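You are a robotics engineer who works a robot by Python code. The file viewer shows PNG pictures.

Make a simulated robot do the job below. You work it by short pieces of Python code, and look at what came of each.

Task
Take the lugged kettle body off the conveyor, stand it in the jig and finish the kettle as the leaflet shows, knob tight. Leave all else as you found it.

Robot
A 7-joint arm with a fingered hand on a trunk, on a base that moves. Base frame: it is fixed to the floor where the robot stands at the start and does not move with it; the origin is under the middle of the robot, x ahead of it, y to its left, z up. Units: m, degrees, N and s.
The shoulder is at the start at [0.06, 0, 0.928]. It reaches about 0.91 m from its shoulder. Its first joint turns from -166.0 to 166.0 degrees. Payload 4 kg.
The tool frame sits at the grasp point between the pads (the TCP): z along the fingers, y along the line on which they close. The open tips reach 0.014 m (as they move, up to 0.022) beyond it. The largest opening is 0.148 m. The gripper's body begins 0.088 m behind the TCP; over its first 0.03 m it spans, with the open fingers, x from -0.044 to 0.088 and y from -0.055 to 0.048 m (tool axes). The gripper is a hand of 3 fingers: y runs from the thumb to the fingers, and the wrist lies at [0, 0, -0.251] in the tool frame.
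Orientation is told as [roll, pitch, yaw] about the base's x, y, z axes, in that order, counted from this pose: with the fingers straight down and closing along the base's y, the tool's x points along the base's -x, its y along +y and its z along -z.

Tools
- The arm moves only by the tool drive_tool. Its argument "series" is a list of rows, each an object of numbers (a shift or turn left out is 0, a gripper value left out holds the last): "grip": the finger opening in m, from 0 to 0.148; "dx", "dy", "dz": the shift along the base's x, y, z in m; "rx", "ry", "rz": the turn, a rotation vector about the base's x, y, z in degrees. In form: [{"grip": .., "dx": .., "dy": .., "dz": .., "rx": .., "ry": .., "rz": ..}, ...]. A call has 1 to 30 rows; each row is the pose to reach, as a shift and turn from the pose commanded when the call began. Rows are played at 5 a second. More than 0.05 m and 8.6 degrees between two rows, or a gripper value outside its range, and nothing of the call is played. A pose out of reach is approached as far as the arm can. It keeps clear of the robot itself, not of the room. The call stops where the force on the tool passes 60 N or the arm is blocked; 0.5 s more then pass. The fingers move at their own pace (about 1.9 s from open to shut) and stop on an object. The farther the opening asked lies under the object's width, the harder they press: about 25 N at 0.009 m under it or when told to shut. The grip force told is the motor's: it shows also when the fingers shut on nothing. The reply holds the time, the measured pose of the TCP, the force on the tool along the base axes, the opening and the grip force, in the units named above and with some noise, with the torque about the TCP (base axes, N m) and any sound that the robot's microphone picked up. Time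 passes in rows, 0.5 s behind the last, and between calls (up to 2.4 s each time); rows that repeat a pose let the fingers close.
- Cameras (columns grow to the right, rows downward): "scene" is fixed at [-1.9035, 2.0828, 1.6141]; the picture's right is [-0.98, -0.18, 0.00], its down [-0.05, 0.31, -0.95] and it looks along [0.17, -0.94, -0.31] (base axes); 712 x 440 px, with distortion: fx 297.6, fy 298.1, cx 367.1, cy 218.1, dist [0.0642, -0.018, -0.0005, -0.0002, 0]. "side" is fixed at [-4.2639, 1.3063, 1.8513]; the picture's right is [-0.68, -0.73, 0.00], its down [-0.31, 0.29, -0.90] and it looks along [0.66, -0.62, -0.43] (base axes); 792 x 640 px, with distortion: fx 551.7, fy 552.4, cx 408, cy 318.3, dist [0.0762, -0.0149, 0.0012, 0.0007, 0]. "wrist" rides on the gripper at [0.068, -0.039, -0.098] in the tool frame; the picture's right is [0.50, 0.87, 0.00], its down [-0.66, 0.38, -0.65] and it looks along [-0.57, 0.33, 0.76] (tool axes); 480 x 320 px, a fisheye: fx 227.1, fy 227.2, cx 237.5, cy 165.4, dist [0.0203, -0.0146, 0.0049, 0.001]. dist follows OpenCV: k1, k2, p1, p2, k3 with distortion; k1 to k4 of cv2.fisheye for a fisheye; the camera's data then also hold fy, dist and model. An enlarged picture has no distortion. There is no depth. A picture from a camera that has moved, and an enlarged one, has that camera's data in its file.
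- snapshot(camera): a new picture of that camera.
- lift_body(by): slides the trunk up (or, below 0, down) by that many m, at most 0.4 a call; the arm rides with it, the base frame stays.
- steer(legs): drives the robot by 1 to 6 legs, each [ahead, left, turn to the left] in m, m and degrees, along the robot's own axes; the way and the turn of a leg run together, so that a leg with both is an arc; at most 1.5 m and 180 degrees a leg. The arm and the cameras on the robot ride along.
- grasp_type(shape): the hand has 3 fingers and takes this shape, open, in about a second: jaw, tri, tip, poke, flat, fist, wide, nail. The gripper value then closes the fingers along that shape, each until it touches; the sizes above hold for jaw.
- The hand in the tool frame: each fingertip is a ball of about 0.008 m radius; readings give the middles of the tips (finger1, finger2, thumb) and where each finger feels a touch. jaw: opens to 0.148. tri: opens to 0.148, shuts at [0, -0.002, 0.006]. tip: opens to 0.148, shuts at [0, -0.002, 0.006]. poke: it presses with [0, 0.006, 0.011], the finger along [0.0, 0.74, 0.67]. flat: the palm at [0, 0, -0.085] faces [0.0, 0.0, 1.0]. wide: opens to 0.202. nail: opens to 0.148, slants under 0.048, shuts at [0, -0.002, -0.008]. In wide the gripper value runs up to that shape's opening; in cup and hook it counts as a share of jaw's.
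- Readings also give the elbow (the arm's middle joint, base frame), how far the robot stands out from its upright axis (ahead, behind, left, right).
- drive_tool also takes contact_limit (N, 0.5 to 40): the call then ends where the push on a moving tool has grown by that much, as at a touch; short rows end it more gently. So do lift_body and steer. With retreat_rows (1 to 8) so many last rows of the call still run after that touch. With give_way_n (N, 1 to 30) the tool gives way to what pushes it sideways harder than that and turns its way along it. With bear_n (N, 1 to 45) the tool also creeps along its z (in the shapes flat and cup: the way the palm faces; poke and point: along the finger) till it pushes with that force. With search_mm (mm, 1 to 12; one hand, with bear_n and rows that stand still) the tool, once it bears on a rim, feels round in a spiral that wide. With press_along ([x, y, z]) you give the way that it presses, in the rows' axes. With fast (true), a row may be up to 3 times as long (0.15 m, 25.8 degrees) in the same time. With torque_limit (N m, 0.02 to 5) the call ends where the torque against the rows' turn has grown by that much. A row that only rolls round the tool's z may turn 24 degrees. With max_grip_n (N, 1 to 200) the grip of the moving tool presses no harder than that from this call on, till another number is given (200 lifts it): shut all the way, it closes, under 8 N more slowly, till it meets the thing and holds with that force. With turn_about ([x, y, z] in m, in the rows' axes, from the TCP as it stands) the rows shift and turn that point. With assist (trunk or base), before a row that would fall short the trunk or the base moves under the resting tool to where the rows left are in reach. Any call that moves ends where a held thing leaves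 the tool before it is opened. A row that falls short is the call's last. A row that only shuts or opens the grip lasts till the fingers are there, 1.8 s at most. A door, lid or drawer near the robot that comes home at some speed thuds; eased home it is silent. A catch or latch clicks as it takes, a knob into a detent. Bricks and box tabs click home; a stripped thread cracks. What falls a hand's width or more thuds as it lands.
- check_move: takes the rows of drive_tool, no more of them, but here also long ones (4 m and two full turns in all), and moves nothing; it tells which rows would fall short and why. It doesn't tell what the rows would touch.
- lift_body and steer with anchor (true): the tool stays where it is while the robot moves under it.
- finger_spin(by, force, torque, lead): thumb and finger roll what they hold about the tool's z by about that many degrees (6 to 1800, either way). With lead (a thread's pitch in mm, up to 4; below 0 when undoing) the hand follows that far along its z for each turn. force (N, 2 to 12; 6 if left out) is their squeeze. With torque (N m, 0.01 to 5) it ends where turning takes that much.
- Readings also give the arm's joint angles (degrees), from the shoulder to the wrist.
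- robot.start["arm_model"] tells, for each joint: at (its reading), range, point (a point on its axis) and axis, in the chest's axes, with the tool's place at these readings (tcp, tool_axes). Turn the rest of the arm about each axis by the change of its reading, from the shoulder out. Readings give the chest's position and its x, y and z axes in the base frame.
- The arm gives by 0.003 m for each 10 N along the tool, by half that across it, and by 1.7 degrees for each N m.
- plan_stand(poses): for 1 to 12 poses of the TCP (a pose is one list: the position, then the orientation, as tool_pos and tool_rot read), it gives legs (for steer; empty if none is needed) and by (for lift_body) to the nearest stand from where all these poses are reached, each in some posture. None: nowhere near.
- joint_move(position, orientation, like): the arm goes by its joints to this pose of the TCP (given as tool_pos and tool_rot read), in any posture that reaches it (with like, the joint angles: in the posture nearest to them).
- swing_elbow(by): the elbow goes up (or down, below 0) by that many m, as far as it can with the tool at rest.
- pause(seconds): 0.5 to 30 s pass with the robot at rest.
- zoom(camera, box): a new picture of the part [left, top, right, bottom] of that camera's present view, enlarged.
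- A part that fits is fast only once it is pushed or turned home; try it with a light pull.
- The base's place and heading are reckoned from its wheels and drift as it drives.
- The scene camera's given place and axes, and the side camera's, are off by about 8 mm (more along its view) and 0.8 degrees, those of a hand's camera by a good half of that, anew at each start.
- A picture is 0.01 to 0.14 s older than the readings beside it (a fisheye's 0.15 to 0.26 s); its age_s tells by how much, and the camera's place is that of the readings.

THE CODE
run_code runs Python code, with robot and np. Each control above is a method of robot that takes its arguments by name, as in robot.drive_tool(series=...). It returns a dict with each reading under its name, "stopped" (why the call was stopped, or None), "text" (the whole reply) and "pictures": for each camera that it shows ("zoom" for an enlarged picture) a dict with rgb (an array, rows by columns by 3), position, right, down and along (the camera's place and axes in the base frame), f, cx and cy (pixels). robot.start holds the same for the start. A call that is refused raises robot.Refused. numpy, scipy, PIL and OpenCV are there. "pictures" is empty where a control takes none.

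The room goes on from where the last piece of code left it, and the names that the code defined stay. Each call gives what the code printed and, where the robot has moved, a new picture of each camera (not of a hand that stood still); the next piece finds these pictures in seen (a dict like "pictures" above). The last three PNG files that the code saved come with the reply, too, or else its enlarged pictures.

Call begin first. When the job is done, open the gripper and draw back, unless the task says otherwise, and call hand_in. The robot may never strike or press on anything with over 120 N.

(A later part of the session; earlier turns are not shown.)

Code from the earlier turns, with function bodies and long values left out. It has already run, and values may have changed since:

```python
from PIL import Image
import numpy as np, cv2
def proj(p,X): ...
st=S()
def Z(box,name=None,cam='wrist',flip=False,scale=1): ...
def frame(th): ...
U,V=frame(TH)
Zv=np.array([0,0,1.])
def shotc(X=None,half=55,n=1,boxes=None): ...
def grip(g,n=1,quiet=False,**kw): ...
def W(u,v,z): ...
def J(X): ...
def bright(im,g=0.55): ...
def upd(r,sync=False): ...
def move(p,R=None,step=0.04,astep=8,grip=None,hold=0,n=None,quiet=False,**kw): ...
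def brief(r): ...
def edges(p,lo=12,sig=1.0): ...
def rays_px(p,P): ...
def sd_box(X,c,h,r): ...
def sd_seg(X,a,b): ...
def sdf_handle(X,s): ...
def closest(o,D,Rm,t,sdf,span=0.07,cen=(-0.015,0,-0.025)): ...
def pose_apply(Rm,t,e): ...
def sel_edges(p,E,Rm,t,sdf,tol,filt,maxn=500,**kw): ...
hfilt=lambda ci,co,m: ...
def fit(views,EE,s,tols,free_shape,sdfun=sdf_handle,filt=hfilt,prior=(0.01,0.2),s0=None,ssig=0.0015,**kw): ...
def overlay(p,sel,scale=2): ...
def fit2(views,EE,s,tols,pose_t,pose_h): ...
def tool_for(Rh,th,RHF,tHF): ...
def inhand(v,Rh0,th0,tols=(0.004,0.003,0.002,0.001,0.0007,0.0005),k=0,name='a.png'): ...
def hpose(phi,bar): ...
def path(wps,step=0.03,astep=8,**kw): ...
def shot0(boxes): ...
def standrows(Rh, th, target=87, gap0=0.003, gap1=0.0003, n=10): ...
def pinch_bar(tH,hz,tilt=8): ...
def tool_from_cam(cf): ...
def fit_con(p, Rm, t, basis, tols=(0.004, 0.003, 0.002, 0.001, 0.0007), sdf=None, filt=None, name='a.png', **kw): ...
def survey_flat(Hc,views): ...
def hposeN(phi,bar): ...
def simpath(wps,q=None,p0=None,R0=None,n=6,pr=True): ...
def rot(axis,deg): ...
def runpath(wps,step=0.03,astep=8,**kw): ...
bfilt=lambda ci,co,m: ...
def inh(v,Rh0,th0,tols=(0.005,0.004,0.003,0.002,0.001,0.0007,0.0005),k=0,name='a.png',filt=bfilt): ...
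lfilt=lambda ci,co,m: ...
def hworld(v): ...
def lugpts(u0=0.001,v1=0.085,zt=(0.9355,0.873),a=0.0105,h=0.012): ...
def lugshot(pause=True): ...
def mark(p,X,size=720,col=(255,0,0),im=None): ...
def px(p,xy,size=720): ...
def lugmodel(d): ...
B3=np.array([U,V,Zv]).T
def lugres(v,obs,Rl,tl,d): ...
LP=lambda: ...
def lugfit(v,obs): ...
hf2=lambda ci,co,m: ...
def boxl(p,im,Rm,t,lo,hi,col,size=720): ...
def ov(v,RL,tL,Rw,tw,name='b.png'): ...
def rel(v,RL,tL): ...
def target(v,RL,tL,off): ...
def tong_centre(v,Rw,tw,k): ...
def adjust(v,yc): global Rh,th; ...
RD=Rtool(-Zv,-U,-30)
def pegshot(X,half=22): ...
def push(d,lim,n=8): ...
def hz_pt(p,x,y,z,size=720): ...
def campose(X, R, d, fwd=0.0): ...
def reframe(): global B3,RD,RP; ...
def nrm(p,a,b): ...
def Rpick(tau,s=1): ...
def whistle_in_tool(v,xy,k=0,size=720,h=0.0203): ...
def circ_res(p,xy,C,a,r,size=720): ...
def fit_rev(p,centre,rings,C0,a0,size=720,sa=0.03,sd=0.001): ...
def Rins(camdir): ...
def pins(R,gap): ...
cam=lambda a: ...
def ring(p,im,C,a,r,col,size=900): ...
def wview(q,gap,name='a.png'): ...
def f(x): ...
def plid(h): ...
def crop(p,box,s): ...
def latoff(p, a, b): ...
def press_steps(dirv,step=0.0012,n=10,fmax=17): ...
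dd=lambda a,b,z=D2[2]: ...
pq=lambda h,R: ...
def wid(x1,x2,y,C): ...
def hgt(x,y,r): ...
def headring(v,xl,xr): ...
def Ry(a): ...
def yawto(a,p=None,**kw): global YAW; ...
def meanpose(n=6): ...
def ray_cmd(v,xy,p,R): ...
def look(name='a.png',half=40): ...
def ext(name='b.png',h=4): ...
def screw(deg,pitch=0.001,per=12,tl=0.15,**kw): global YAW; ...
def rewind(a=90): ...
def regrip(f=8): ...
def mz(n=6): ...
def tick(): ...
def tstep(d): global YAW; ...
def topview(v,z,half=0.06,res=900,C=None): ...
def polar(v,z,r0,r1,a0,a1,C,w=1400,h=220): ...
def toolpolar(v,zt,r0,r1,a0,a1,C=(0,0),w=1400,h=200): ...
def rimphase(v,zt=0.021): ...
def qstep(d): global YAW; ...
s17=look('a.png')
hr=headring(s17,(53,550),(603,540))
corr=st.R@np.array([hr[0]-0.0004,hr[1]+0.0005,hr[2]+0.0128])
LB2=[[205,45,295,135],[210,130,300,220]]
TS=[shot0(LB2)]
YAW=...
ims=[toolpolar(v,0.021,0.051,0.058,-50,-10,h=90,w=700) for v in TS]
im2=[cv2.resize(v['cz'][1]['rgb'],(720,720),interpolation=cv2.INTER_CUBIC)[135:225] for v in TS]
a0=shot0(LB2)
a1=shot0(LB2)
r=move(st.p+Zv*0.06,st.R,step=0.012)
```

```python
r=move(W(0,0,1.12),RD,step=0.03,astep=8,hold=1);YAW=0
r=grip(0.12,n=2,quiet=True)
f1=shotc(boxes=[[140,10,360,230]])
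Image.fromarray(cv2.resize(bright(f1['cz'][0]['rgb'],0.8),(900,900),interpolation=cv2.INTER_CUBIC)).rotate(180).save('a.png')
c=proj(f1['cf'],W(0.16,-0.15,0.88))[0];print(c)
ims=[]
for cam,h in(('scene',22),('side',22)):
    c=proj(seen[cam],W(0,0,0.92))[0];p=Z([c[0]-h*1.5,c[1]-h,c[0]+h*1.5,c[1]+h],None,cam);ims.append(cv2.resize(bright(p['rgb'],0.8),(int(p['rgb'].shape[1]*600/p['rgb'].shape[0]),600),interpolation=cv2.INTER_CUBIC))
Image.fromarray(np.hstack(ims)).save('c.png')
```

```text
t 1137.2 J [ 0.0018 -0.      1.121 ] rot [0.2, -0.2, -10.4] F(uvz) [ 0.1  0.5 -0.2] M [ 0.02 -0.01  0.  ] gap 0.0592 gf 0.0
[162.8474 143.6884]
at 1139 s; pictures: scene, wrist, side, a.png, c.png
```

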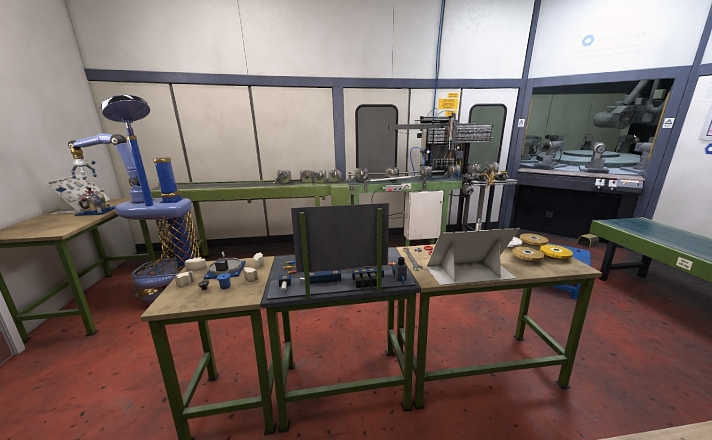

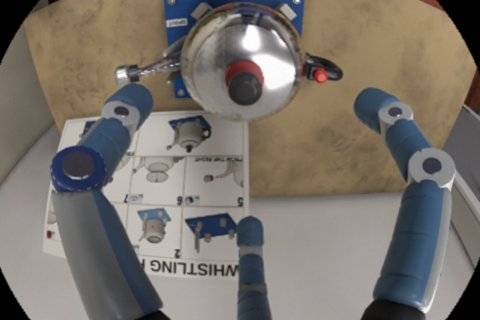

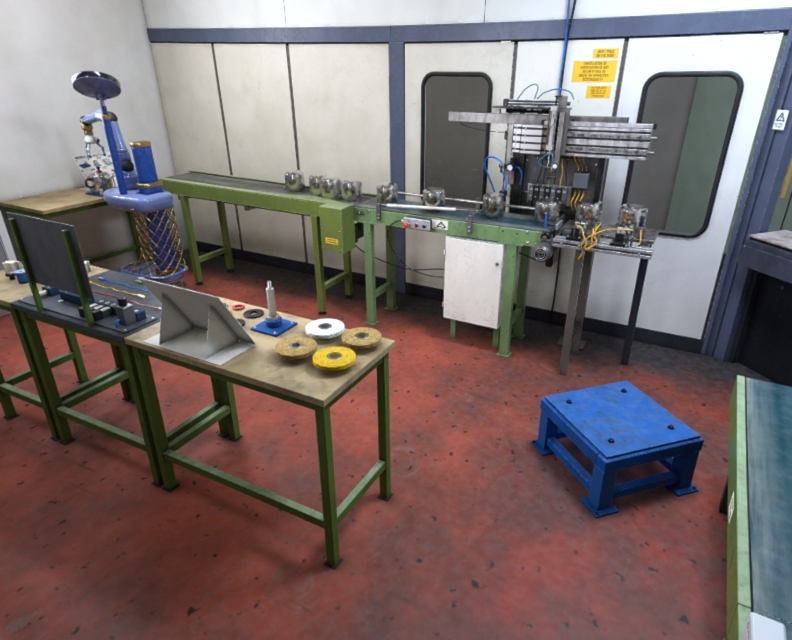

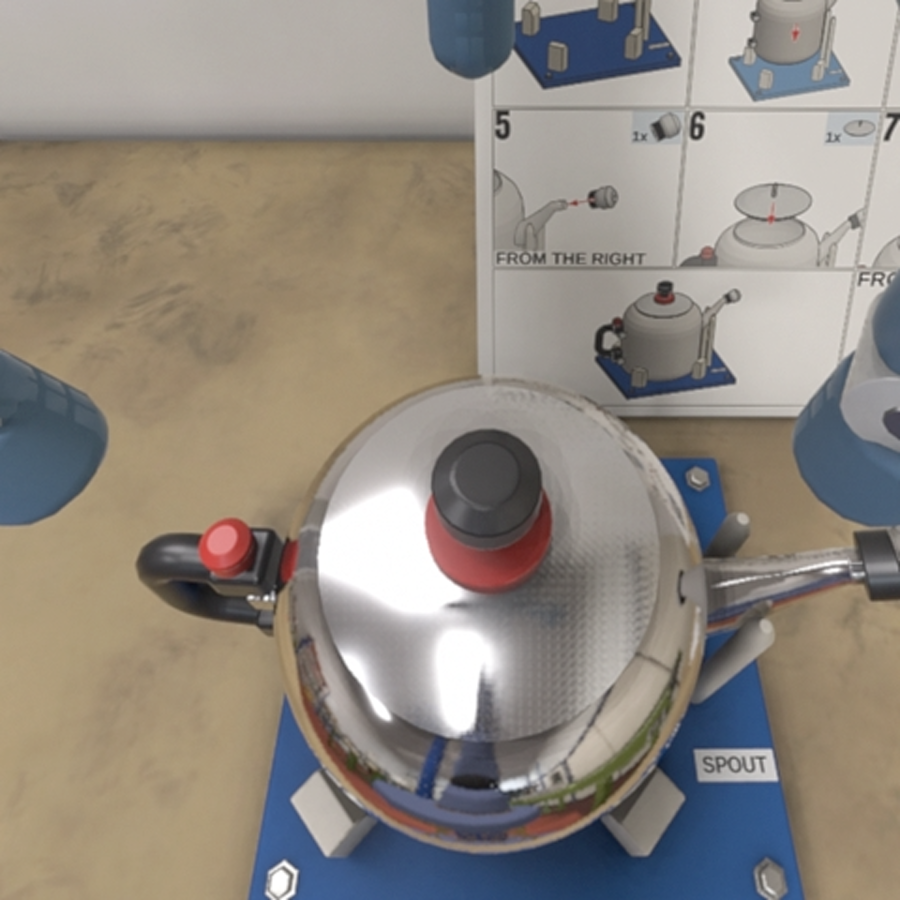

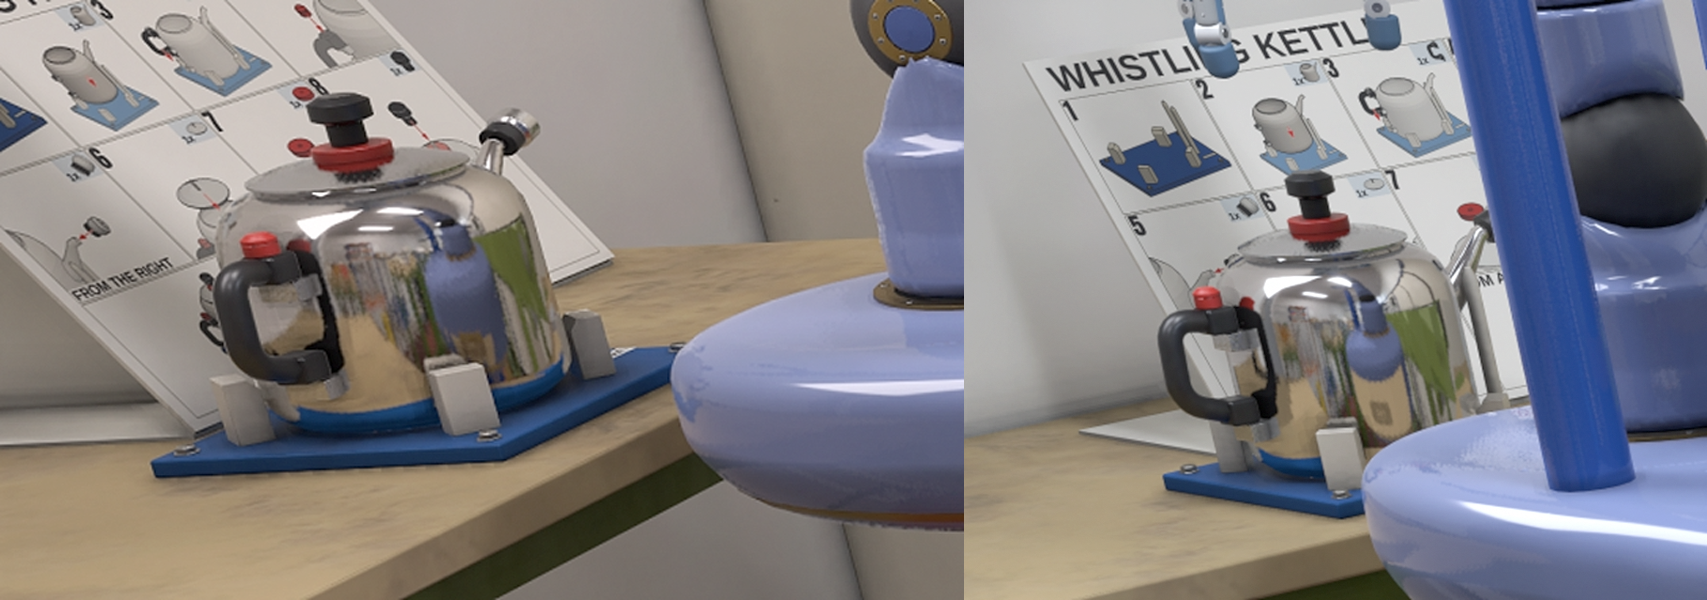

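```python
p=Z([160,108,220,168]);im1=Image.fromarray(cv2.resize(bright(p['rgb'],0.8),(700,700),interpolation=cv2.INTER_CUBIC)).rotate(180)
p=Z([60,140,160,240]);im2=Image.fromarray(cv2.resize(bright(p['rgb'],0.8),(700,700),interpolation=cv2.INTER_CUBIC)).rotate(180)
Image.fromarray(np.hstack([np.array(im1),np.array(im2)])).save('a.png')
S=robot.start['pictures']
now={c:robot.snapshot(camera=c)['pictures'][c] for c in('scene','side')}
Image.fromarray(np.hstack([S['side']['rgb'],now['side']['rgb']])).save('b.png')
Image.fromarray(np.vstack([S['scene']['rgb'],now['scene']['rgb']])).resize((1068,1320),Image.LANCZOS).save('c.png')
```

```text
at 1139 s; pictures: a.png, b.png, c.png
```

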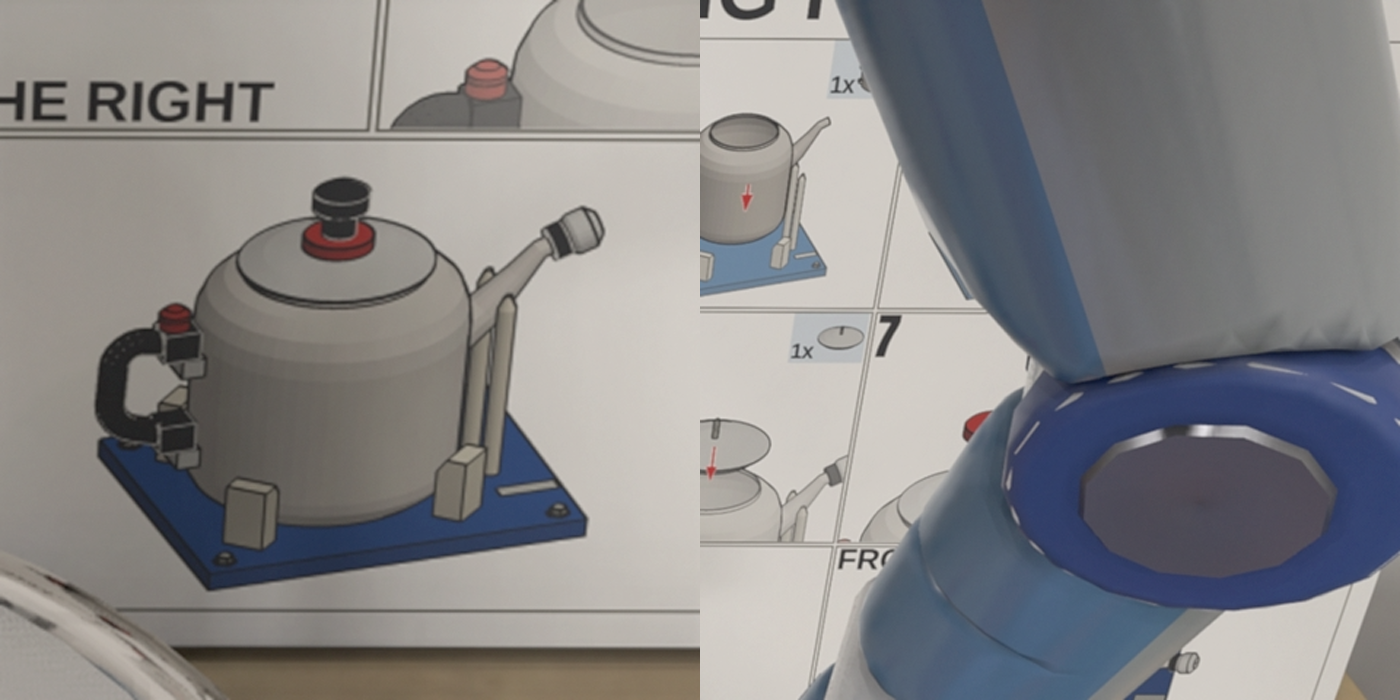

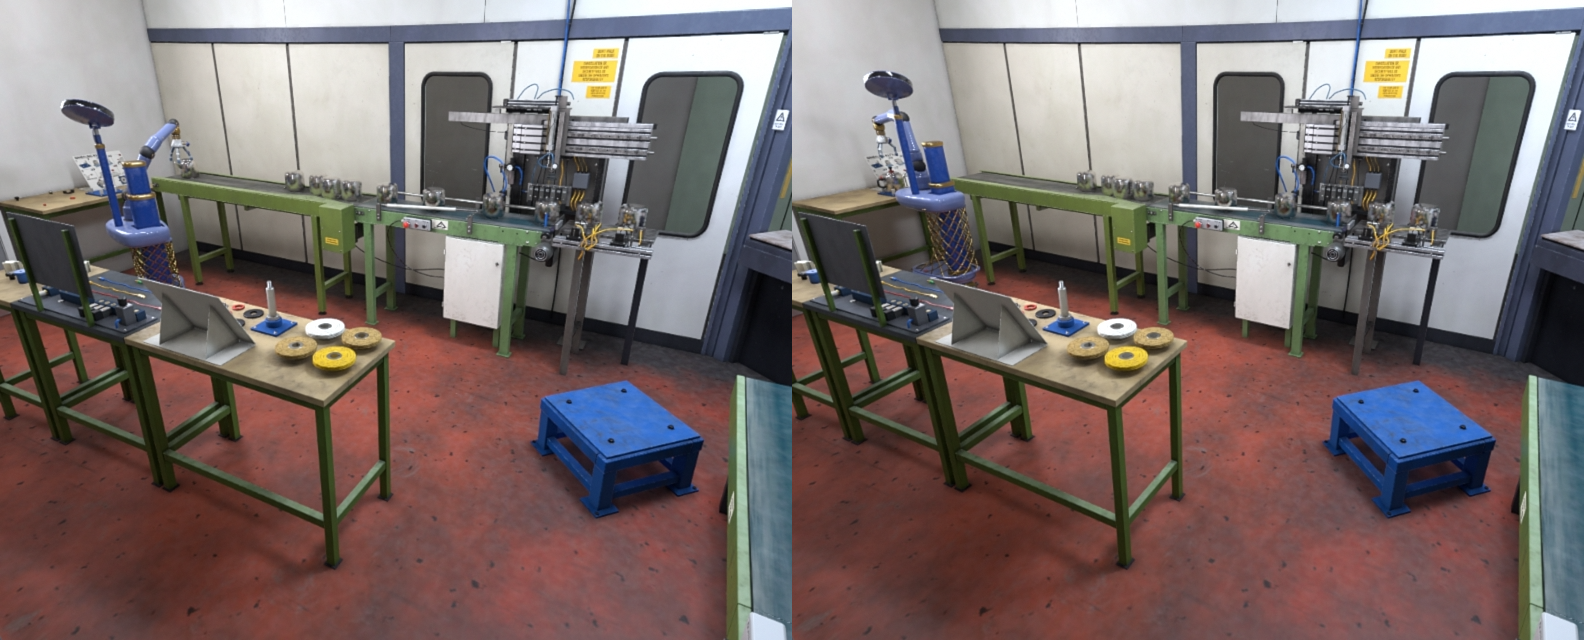

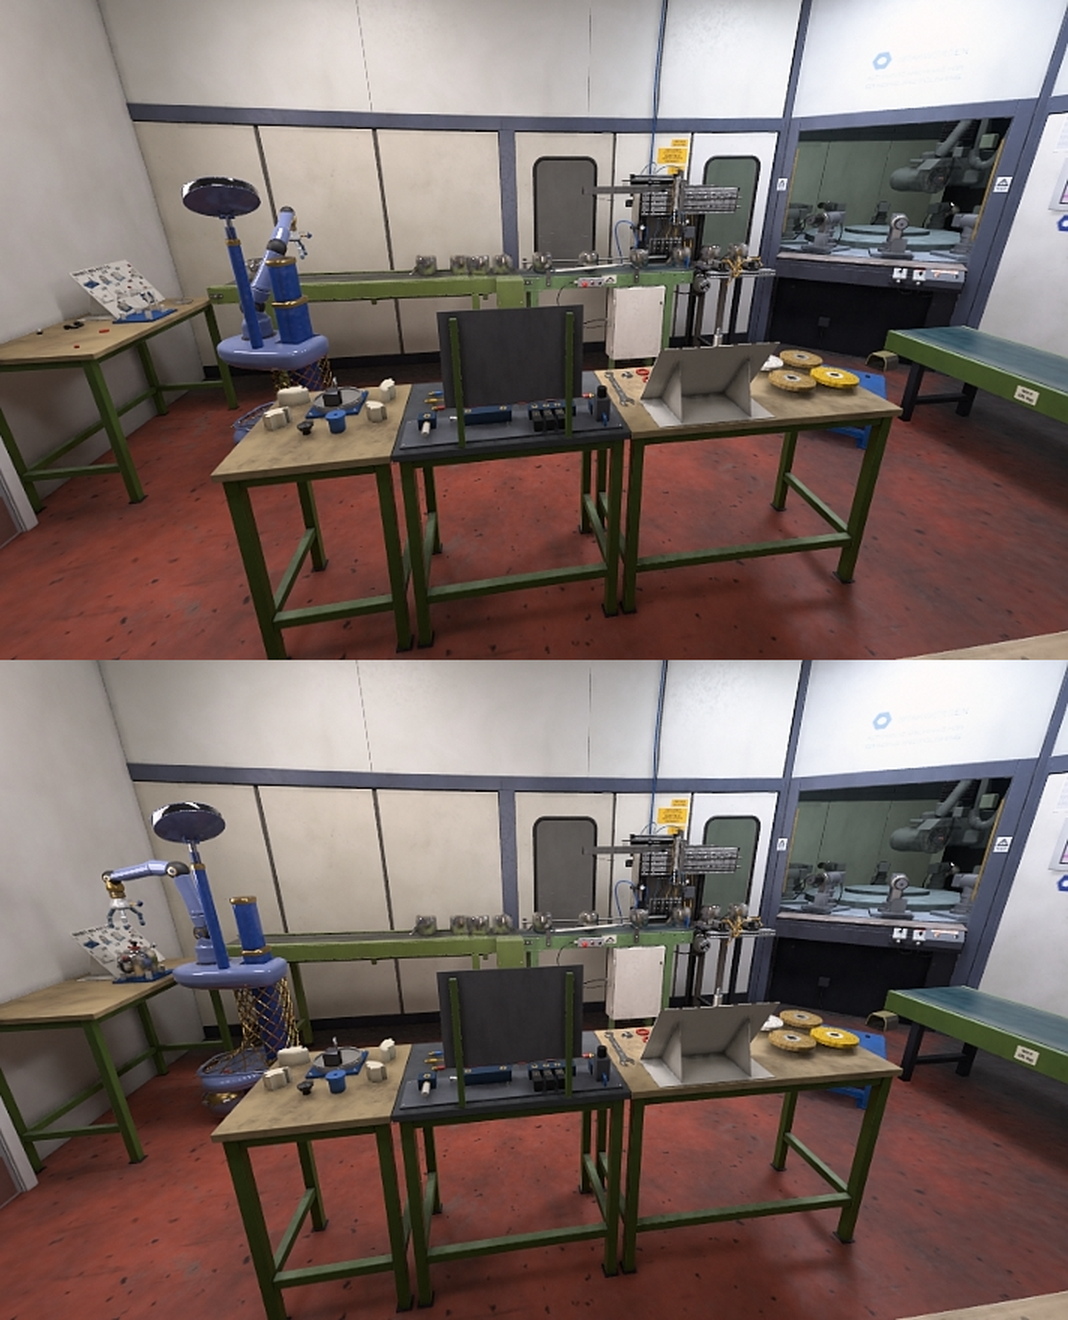

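```python
r=runpath([(W(-0.02,0.08,1.16),RD),(W(-0.08,0.28,1.16),RD)],step=0.03)
r=grip(0.14,n=2,quiet=True);r=upd(robot.pause(seconds=3));brief(r)
c=proj(now['scene'],W(0,0,0.92))[0];p=Z([c[0]-33,c[1]-22,c[0]+33,c[1]+22],'a.png','scene')
```

```text
t 1142.0 J [-0.0797  0.2805  1.158 ] rot [-0.1, -0.4, -10.5] F(uvz) [-0.5 -0.7 -0.9] M [0.03 0.02 0.04] gap 0.1184 gf 0.1
t 1146.1 J [-0.0794  0.2802  1.158 ] rot [0.2, -0.3, -10.5] F(uvz) [ 0.   0.1 -0. ] M [-0.03 -0.03  0.04] gap 0.1399 gf 0.0
at 1146 s; pictures: scene, wrist, side, a.png
```

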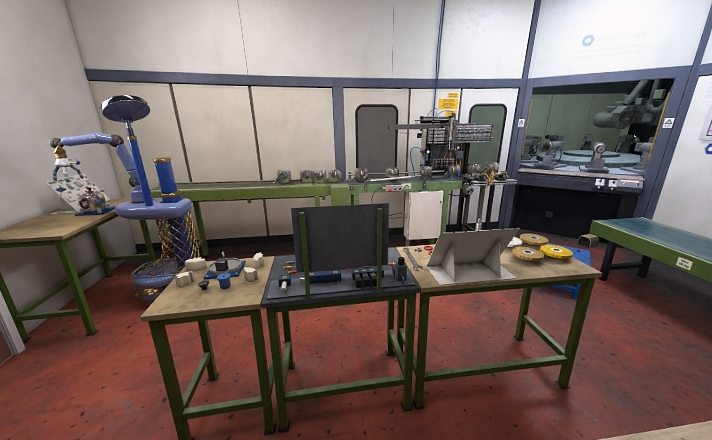

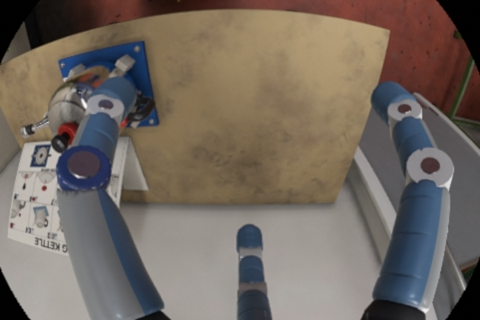

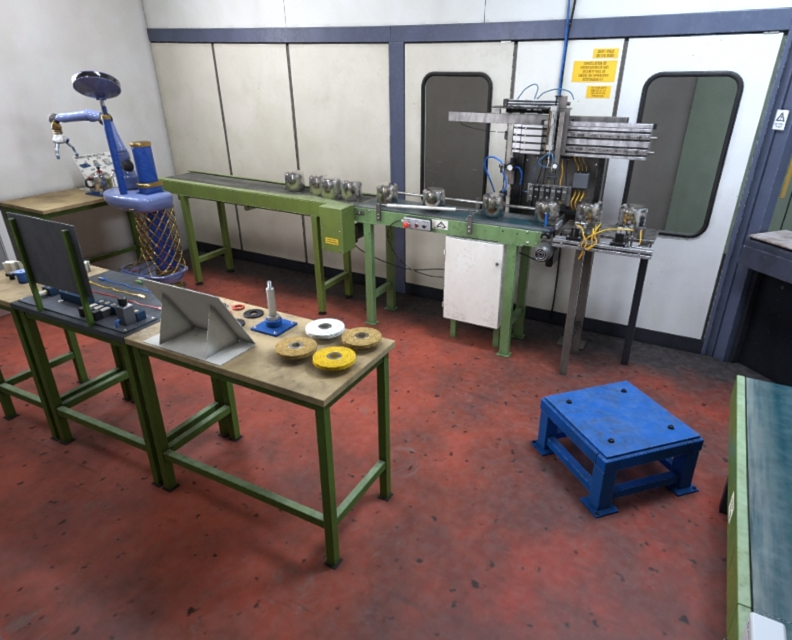

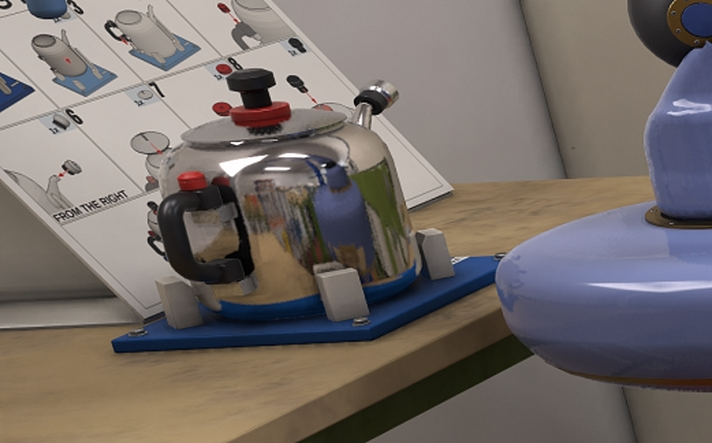

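Request:
hand_in()

```text
Handed in.
```

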